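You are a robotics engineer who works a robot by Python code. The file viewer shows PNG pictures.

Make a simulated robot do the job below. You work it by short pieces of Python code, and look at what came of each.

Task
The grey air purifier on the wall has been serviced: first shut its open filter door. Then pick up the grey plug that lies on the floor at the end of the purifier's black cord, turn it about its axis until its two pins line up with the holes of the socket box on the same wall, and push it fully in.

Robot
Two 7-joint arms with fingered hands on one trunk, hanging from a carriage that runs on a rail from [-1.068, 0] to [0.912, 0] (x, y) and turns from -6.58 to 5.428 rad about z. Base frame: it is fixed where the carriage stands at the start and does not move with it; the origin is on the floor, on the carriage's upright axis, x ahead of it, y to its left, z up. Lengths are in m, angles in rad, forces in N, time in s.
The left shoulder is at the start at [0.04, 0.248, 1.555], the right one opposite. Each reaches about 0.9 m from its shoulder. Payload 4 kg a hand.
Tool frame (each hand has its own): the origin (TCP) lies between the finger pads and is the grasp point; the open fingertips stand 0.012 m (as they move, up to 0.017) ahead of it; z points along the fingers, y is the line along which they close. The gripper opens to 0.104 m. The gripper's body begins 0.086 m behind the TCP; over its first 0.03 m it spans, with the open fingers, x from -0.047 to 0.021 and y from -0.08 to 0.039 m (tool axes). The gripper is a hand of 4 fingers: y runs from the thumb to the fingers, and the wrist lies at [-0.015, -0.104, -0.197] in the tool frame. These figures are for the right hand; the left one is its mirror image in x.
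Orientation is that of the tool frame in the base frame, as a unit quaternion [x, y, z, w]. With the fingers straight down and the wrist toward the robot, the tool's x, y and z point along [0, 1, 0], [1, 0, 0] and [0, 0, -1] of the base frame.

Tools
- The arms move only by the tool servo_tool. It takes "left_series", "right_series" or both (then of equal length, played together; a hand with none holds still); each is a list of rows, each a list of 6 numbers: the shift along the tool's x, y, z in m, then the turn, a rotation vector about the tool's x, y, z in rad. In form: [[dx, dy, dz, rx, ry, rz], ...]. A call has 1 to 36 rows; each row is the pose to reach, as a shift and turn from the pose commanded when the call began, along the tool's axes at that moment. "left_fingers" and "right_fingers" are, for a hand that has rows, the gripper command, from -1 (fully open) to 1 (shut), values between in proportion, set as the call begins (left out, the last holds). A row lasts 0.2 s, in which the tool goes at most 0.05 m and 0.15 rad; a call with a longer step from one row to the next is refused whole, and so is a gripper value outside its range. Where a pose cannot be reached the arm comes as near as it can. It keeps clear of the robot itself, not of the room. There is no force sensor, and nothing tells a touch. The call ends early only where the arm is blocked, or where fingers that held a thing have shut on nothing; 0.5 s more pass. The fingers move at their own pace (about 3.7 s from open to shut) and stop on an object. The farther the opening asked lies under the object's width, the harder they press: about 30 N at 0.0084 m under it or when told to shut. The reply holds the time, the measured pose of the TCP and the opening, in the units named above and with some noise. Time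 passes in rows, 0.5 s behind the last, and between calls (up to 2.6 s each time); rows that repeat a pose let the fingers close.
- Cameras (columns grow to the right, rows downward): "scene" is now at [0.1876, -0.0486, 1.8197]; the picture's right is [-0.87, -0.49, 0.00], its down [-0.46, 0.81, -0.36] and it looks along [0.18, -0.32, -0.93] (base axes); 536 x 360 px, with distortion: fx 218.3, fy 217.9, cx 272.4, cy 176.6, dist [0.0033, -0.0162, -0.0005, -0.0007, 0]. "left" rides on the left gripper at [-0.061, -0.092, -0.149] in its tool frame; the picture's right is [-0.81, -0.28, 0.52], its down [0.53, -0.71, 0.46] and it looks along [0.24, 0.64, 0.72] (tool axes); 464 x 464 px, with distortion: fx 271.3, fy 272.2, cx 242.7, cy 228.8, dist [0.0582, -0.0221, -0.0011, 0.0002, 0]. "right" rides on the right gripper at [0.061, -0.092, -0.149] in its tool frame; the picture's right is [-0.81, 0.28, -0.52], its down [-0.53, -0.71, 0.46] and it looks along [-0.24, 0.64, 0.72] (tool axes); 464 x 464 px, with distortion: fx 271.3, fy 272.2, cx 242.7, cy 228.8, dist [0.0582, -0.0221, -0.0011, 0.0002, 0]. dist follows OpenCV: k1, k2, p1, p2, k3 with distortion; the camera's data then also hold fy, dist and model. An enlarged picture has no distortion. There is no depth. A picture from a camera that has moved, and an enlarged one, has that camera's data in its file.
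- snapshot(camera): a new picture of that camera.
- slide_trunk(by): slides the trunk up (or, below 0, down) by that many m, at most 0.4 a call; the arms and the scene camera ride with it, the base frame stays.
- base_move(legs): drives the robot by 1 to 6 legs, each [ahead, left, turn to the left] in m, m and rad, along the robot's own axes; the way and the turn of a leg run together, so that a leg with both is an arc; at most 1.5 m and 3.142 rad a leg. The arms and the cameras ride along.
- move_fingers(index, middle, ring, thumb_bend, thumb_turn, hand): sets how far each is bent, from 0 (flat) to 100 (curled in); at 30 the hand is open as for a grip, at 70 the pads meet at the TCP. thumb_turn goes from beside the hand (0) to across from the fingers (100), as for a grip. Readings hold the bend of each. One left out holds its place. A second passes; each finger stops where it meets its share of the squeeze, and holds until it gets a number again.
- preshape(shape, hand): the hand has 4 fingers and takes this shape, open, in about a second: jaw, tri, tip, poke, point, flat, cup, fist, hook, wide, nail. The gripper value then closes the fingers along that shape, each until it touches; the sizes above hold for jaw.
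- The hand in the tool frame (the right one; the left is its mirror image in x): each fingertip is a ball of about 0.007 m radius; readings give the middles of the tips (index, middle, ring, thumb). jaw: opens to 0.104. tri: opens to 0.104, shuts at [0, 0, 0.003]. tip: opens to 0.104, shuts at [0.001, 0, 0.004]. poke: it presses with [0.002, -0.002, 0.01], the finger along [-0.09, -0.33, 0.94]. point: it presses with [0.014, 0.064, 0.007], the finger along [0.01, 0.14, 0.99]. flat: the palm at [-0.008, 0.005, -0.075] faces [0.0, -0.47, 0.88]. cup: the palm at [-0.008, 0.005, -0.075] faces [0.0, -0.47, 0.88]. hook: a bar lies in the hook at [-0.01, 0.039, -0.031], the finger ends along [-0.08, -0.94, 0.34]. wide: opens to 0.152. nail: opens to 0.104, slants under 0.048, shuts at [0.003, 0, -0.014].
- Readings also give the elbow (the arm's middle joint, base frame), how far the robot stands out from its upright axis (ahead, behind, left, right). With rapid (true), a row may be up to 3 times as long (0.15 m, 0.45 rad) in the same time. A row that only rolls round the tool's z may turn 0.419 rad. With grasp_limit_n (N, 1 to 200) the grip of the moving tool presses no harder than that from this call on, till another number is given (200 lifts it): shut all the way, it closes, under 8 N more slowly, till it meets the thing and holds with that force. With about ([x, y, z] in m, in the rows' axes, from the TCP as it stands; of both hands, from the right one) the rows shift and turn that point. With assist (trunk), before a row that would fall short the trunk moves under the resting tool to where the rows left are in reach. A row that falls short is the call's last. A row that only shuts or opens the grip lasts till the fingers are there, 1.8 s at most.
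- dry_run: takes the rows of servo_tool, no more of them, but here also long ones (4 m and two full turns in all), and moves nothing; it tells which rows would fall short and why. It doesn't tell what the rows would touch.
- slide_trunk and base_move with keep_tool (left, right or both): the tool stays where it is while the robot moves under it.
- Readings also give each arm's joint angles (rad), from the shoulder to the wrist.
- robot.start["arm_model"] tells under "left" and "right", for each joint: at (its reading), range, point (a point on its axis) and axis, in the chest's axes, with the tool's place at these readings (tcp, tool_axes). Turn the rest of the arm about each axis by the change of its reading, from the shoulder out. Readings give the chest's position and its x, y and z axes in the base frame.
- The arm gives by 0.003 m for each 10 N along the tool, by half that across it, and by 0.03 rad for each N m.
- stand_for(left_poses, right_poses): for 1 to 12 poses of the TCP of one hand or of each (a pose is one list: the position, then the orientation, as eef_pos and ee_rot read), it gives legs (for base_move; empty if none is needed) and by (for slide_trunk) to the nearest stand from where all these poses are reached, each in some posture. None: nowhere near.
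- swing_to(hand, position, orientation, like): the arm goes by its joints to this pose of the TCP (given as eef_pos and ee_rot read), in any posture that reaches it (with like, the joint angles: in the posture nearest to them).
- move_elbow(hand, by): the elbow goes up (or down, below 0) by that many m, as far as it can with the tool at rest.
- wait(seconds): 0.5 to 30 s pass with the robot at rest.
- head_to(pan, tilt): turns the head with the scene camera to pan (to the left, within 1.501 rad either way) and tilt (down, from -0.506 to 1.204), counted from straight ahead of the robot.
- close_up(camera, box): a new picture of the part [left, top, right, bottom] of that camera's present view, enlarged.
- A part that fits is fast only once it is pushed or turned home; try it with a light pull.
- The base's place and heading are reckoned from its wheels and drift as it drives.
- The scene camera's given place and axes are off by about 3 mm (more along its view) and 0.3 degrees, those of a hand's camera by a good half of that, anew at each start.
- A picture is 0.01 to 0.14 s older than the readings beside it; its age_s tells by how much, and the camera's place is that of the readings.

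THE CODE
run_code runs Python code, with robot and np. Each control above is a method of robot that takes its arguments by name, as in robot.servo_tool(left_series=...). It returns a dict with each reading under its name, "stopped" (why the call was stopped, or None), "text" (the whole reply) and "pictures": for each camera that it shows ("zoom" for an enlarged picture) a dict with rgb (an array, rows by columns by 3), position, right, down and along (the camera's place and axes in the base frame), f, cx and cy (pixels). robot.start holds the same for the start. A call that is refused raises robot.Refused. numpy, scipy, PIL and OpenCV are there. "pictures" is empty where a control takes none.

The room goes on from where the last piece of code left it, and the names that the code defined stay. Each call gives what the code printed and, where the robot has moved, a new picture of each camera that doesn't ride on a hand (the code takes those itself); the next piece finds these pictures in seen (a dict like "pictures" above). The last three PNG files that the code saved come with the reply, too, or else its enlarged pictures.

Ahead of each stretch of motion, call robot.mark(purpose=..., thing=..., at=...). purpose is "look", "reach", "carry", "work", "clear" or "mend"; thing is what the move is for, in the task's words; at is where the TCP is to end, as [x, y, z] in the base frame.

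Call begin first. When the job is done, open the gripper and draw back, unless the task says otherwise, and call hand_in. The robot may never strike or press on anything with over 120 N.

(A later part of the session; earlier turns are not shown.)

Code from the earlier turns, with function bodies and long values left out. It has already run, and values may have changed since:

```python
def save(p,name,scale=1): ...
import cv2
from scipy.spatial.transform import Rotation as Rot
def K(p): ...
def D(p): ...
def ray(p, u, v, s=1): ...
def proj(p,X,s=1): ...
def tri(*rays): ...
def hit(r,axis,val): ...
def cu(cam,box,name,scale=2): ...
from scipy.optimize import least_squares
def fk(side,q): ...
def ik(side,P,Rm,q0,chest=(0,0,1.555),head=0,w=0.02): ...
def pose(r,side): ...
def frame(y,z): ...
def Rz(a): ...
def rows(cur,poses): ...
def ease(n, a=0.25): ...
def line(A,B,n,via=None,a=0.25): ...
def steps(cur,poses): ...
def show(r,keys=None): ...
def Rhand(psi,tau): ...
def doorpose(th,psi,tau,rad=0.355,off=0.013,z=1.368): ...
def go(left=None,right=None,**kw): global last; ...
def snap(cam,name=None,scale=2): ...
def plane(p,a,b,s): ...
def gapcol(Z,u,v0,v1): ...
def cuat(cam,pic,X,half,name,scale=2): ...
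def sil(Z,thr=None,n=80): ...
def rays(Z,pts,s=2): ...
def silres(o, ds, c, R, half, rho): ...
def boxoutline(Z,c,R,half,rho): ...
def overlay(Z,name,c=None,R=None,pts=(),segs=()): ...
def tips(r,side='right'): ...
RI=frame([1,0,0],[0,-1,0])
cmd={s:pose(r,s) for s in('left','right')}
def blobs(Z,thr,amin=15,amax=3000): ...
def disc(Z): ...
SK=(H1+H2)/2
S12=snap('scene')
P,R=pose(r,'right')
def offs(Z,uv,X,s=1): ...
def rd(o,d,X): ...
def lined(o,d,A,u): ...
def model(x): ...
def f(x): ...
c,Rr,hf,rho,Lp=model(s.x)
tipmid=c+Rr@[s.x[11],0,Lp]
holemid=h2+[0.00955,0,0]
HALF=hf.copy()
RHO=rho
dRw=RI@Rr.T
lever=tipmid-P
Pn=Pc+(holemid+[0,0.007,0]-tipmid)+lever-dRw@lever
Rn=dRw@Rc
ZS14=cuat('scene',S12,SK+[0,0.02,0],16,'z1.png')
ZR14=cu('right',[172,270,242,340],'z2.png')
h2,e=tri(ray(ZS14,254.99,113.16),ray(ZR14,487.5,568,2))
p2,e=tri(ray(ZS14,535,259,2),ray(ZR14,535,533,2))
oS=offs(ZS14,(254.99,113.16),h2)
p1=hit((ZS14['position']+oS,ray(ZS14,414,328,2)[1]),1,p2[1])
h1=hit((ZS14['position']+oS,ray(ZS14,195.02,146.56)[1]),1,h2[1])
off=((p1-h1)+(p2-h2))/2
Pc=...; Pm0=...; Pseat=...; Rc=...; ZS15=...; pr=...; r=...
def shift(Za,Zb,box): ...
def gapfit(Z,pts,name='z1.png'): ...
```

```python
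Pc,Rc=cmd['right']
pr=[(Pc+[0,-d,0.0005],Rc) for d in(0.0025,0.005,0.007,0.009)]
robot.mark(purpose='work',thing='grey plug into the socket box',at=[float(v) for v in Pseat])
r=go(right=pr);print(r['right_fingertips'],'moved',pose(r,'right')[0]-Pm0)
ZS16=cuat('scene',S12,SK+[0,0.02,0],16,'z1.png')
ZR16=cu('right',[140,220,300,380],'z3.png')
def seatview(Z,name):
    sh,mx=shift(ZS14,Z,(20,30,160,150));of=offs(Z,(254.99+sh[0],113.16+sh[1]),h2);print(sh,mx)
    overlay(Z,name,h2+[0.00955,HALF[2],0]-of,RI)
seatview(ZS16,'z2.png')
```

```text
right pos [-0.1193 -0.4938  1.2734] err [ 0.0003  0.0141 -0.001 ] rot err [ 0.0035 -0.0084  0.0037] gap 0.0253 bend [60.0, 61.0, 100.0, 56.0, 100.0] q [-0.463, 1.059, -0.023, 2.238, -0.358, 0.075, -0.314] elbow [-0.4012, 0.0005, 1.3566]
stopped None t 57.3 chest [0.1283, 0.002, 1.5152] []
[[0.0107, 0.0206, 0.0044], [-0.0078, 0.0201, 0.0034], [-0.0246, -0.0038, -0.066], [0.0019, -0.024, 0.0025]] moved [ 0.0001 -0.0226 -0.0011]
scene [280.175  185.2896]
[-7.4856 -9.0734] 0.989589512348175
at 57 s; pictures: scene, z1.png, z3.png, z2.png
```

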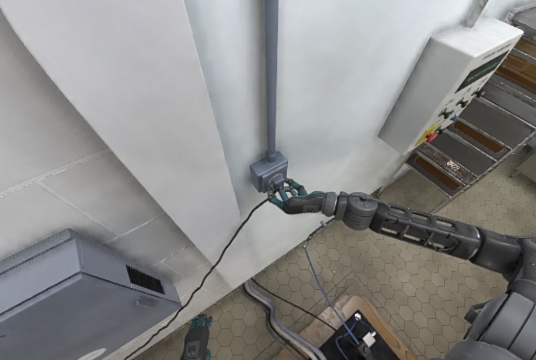

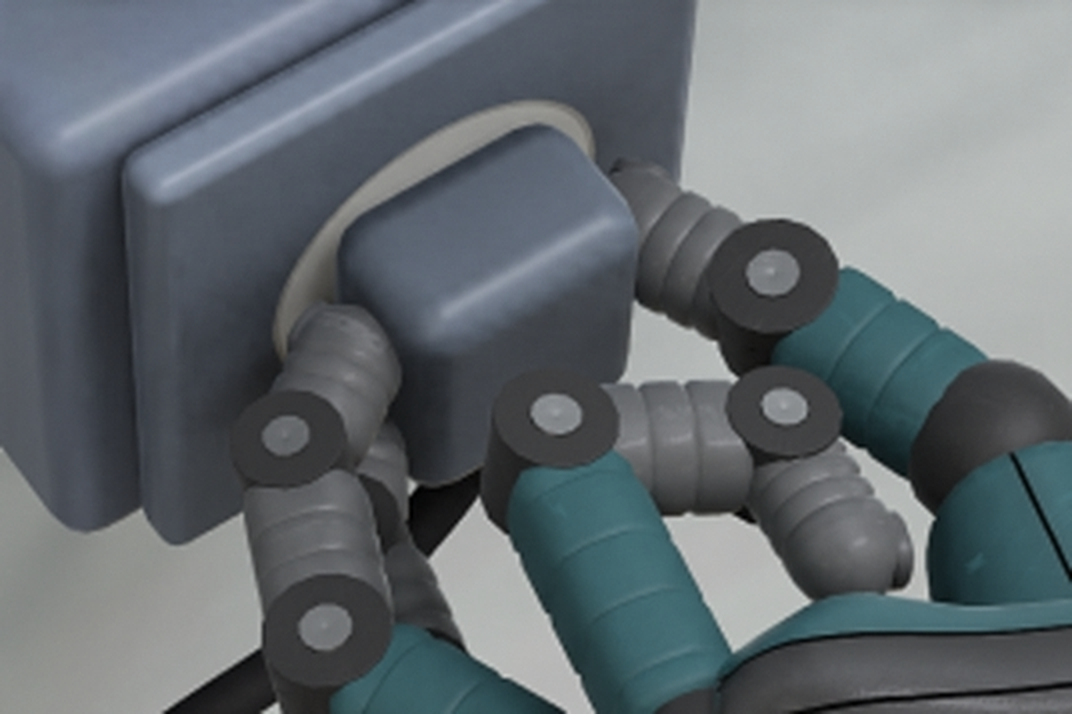

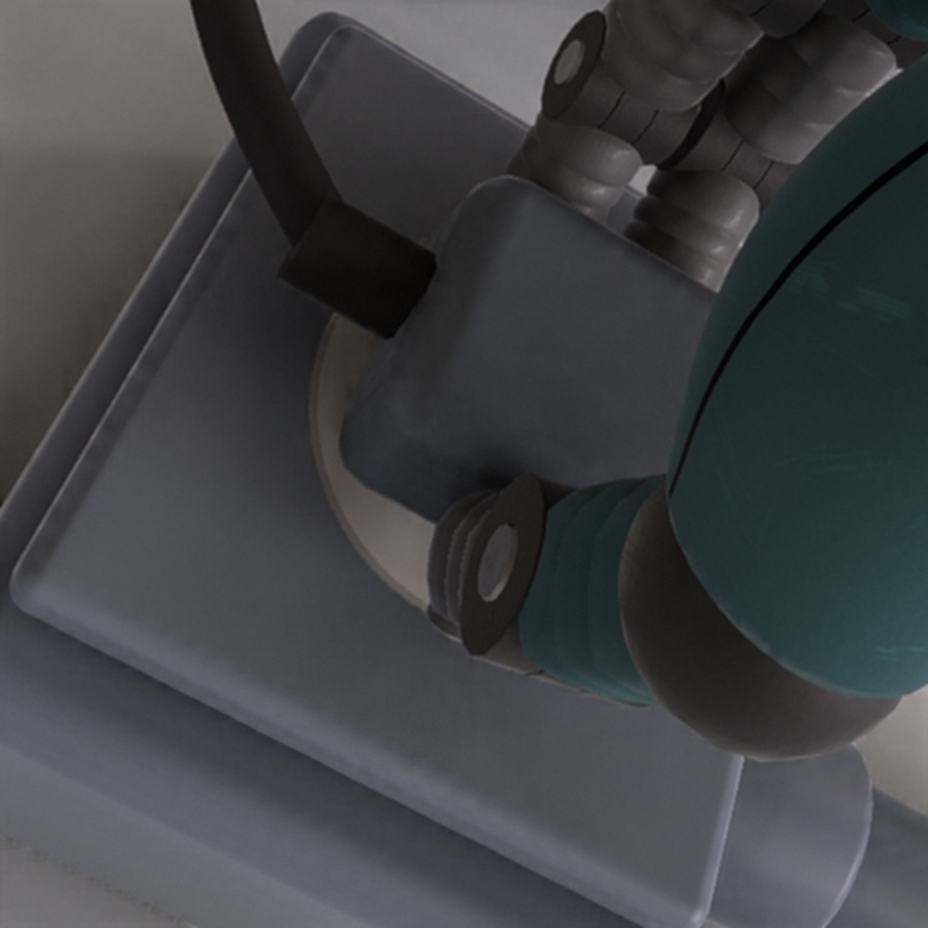

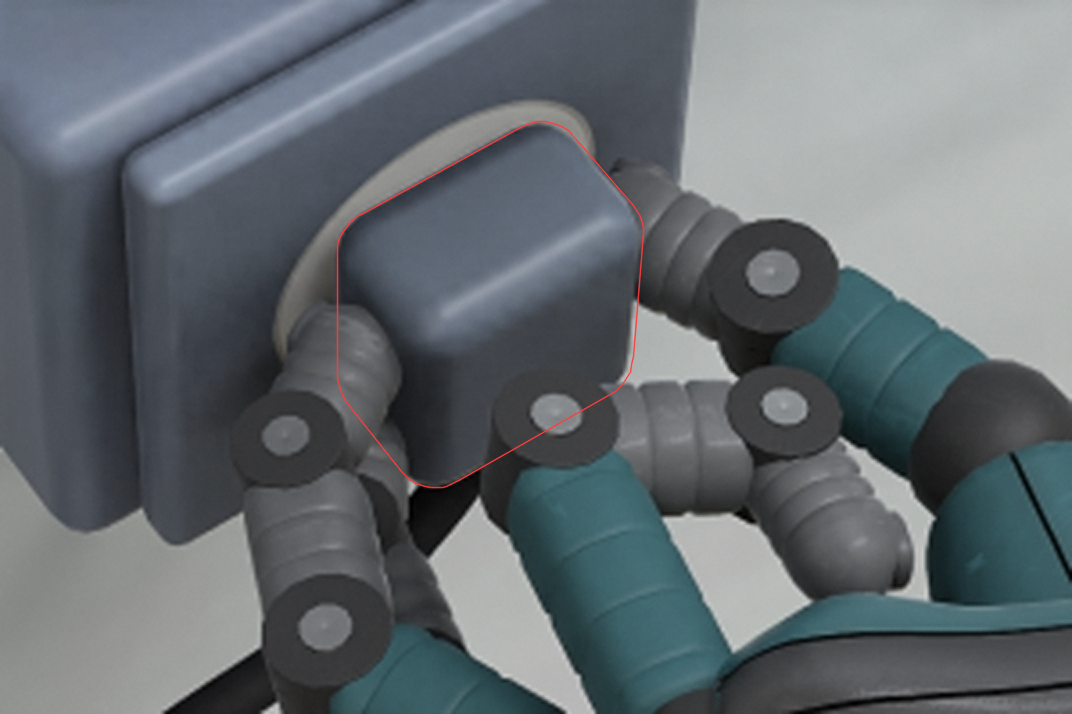

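```python
gapfit(ZS16,[(347,228),(365,213),(413,187),(473,153),(508,133),(533,124),(555,128),(583,155),(605,177),(635,218),(630,320),(626,368),(475,468),(445,484),(420,484),(339,250),(340,290)],'z2.png')
Pc,Rc=cmd['right']
r=go(right=[(Pc+[0,-d,0],Rc) for d in(0.002,0.0035)]);print('moved',pose(r,'right')[0]-Pm0)
ZS17=cuat('scene',S12,SK+[0,0.02,0],16,'z1.png');seatview(ZS17,'z2.png')
def rel(Z): return shift(ZS16,Z,(190,85,300,170))[0]-shift(ZS16,Z,(20,30,130,150))[0]
print('plug against socket, px (about 3.8 px per mm)',rel(ZS17),'before:',rel(ZS15))
```

```text
shift [-7.4856 -9.0734] 0.989589512348175 gap -5.229399437393711e-06 side 0.00036622664094991005 tilt [-0.234  -0.9752  0.0909] rms 0.9664483508142444
right pos [-0.1195 -0.495   1.2726] err [ 0.0001  0.0164 -0.0018] rot err [ 0.0045 -0.0074  0.0028] gap 0.0268 bend [60.0, 61.0, 100.0, 55.0, 100.0] q [-0.45, 1.063, -0.033, 2.234, -0.358, 0.073, -0.312] elbow [-0.4029, -0.0061, 1.356]
stopped None t 58.0 chest [0.1288, 0.0037, 1.5143] []
moved [-0.0001 -0.0238 -0.0019]
scene [280.175  185.2896]
[-10.2332 -11.9814] 0.9898325800895691
plug against socket, px (about 3.8 px per mm) [-0.0436  0.0451] before: [11.9111 12.739 ]
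at 58 s; pictures: scene, z1.png, z2.png
```

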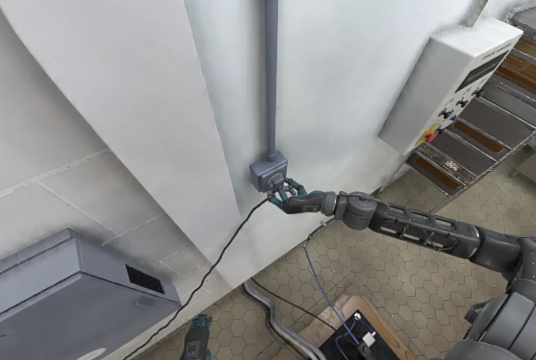

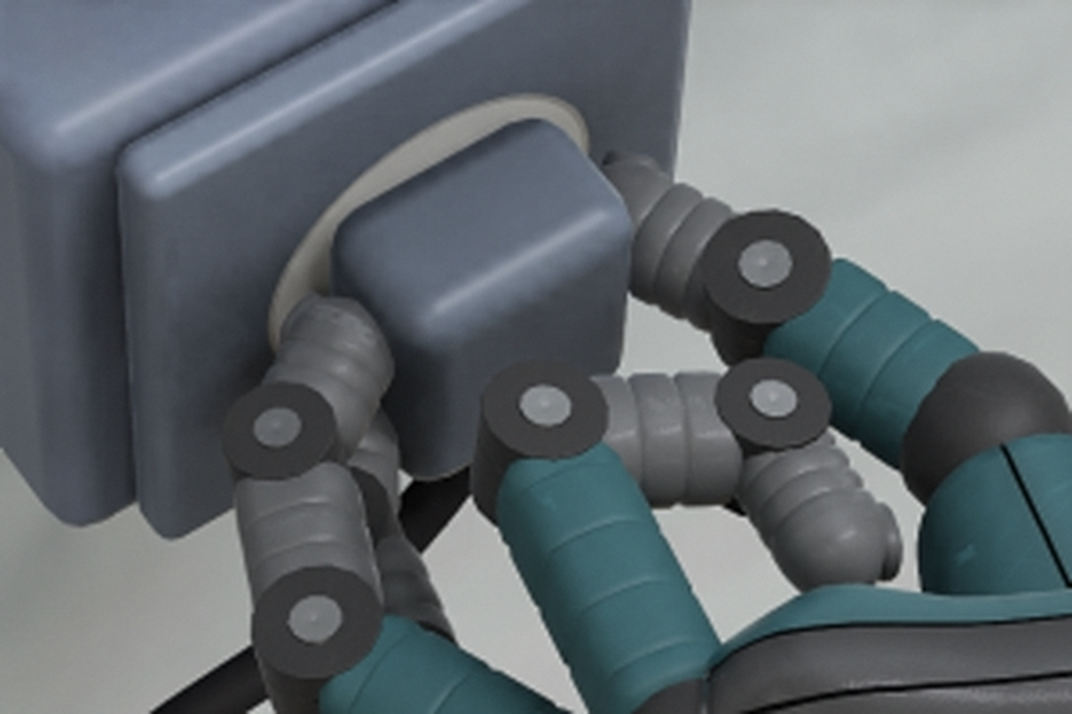

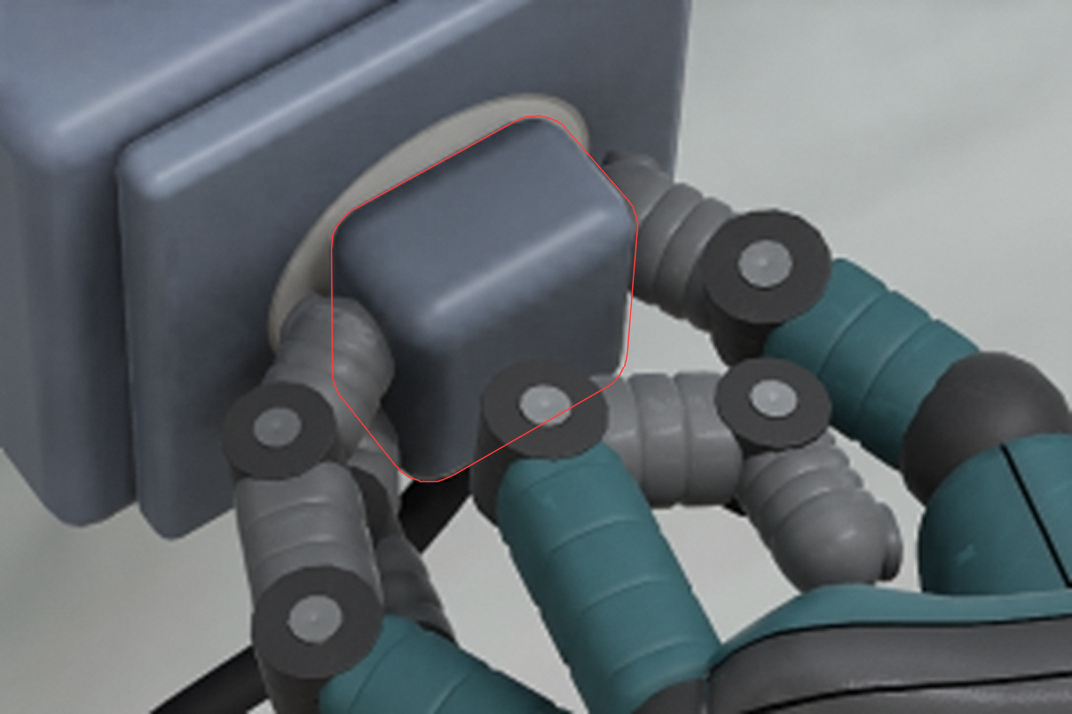

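```python
Pc,Rc=cmd['right'];print(Pseat,Pc)
T=np.array([Pc[0],Pseat[1]+0.0013,Pseat[2]])
robot.mark(purpose='work',thing='grey plug, light pull to check that it holds',at=[float(v) for v in T])
r=go(right=line(cmd['right'],(T,Rc),5,a=0.5));print('moved',pose(r,'right')[0]-Pm0)
ZS18=cuat('scene',S12,SK+[0,0.02,0],16,'z1.png');seatview(ZS18,'z1.png');print(rel(ZS18))
R18=snap('right','r1.png')
```

```text
[-0.1196 -0.4939  1.2739] [-0.1196 -0.5114  1.2744]
right pos [-0.1222 -0.4936  1.2735] err [-0.0026 -0.001  -0.0004] rot err [-0.0016 -0.0054  0.0009] gap 0.0244 bend [59.0, 59.0, 100.0, 57.0, 100.0] q [-0.499, 1.051, 0.007, 2.246, -0.363, 0.084, -0.323] elbow [-0.3996, 0.0023, 1.3588]
stopped None t 59.4 chest [0.1291, -0.001, 1.5138] []
moved [-0.0028 -0.0224 -0.001 ]
scene [280.175  185.2896]
[2.5781 0.5629] 0.9903603792190552
[ 0.7768 -1.1185]
at 59 s; pictures: scene, z1.png, r1.png
```

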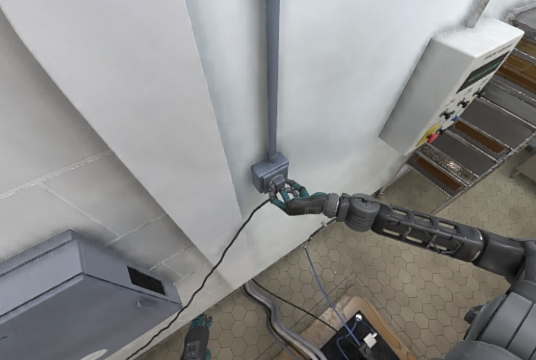

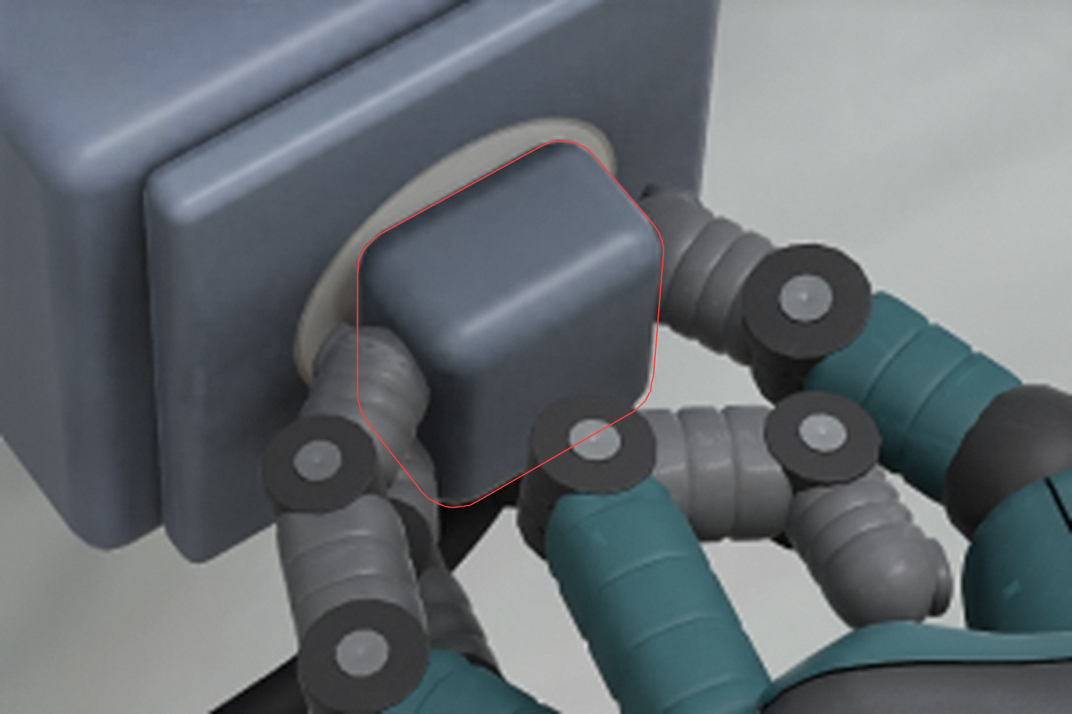

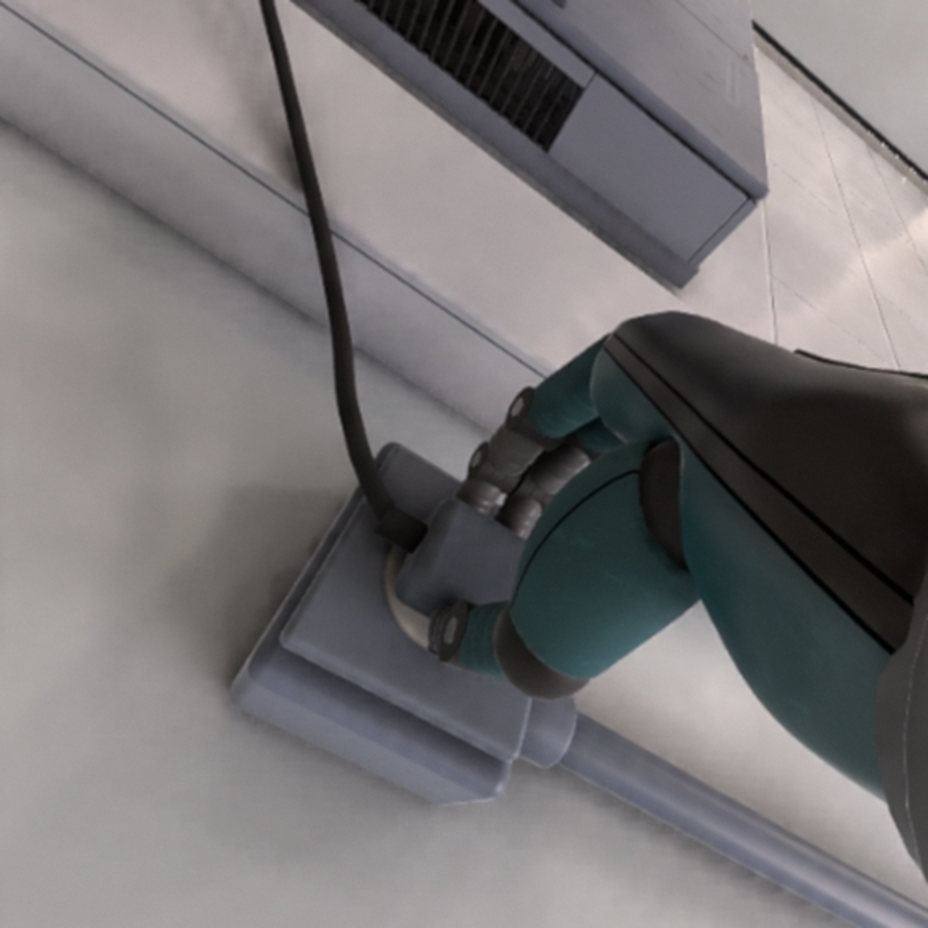

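```python
Pc,Rc=cmd['right'];E=(np.array([-0.125,-0.365,1.17]),Rc)
pr=[(Pc,Rc)]*4+line(cmd['right'],E,11,via=Pc+[0,0.10,0],a=0.4)
d=robot.dry_run(right_series=rows(cmd['right'],pr))['text'];print(d)
if d.startswith('every'):
    robot.mark(purpose='clear',thing='grey plug',at=[float(v) for v in E[0]])
    r=go(right=pr,right_fingers=-1)
    ZS19=cuat('scene',S12,SK+[0,0.02,0],16,'z1.png');seatview(ZS19,'z1.png');print(rel(ZS19))
    R19=snap('right','r1.png')
    ZS19b=cu('scene',[0,215,200,350],'z2.png')
```

```text
every row is in reach
right fingertips at the last pose, as now bent (base frame): [[-0.106, -0.367, 1.159], [-0.105, -0.368, 1.176], [-0.131, -0.3, 1.199], [-0.15, -0.367, 1.17]]
right pos [-0.1263 -0.3638  1.1702] err [-0.0013  0.0012  0.0002] rot err [-0.0025 -0.0025  0.004 ] gap 0.0982 bend [30.0, 30.0, 95.0, 34.0, 97.0] q [-0.934, 0.63, 0.134, 2.217, -0.517, 0.436, -0.614] elbow [-0.3148, 0.1463, 1.3354]
stopped None t 64.4 chest [0.1287, -0.0007, 1.5138] []
scene [280.175  185.2896]
[-0.1542 -0.0428] 0.9948166012763977
[-0.3185  0.0155]
at 64 s; pictures: scene, z1.png, r1.png, z2.png
```

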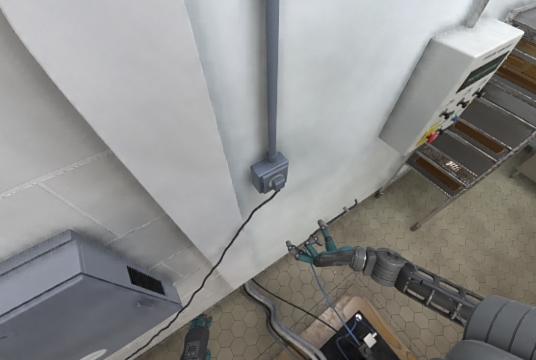

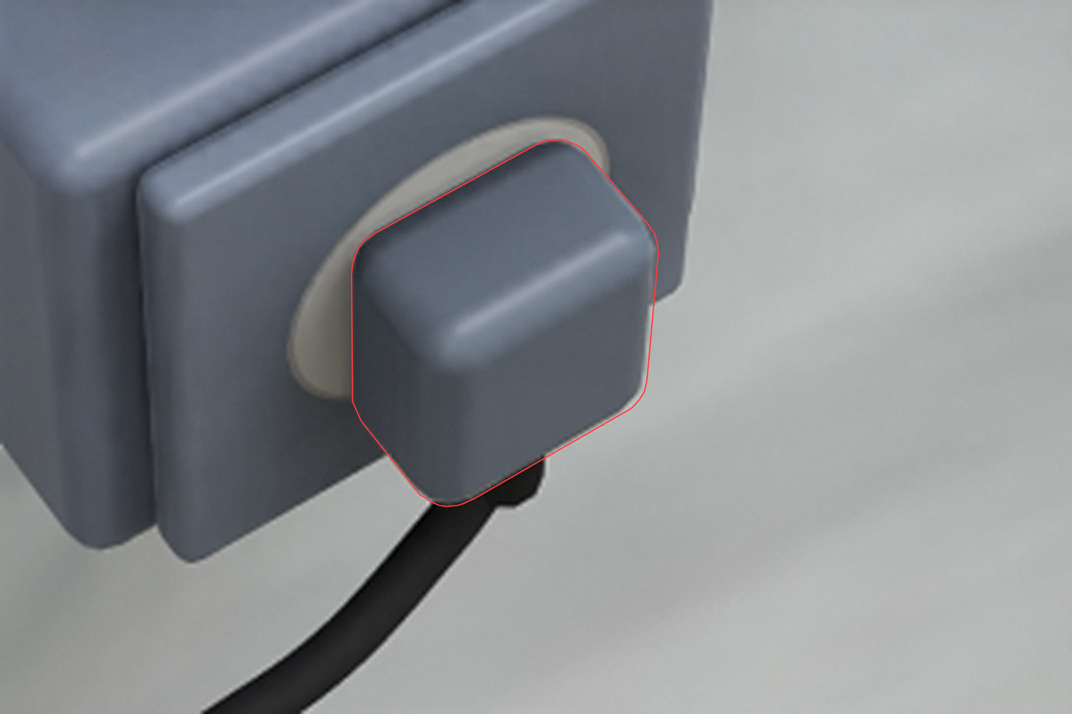

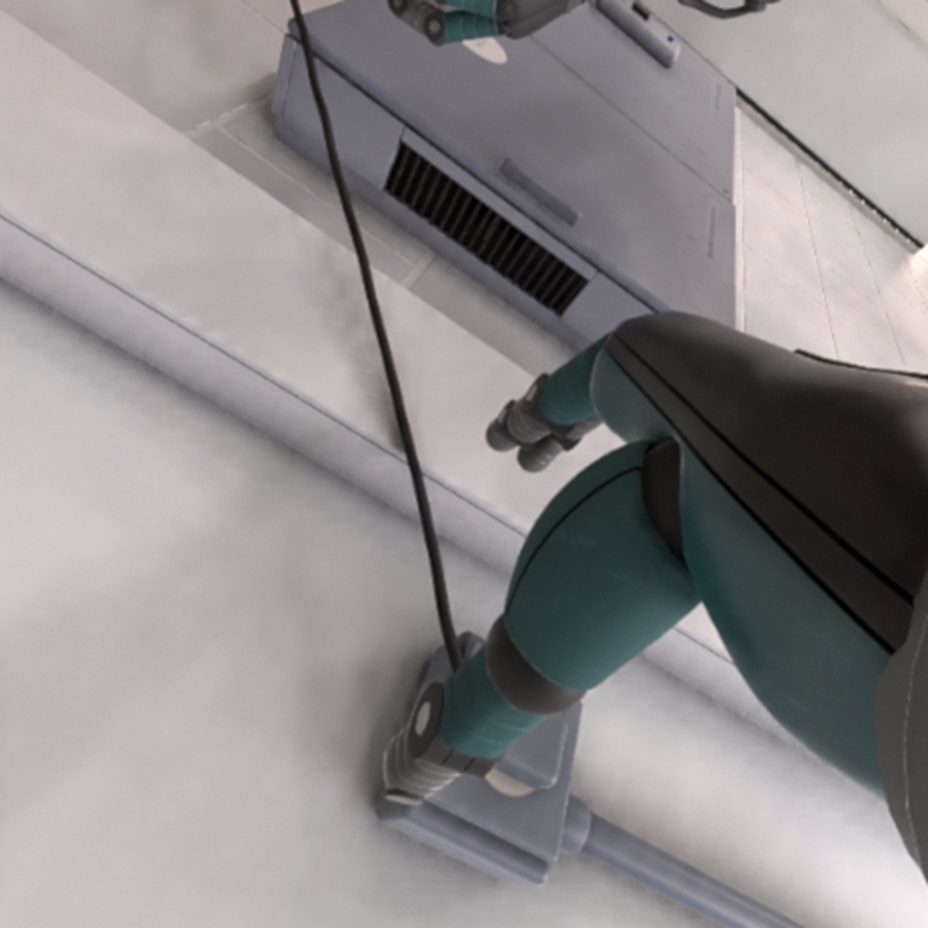

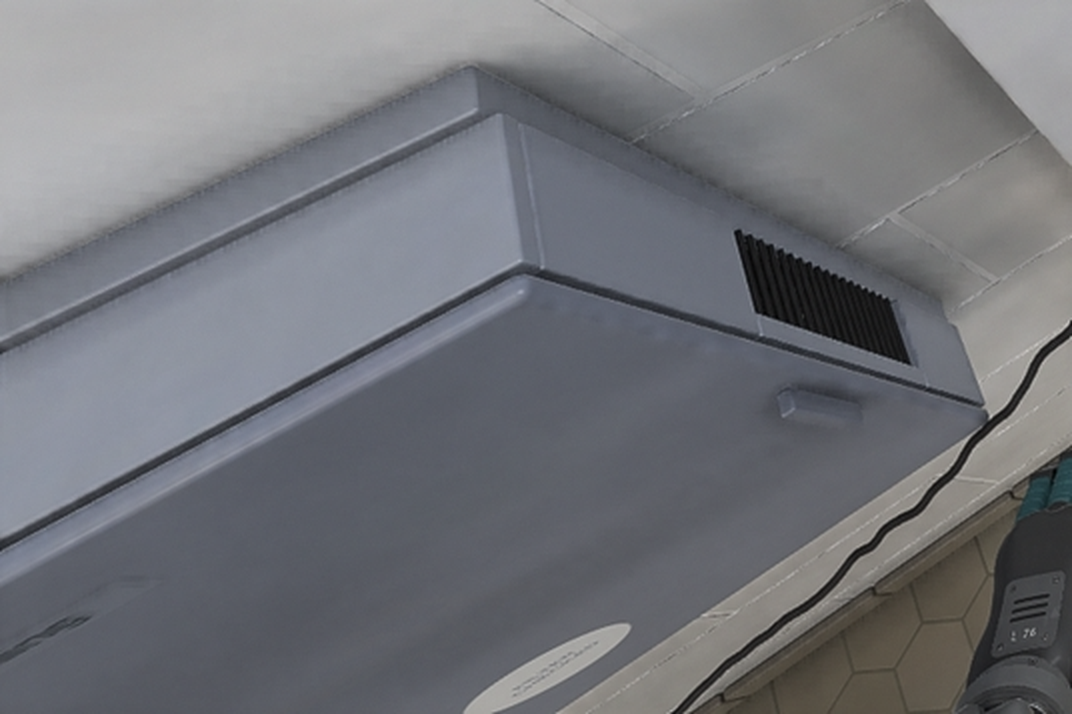

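Request:
hand_in()

```text
Handed in.
```

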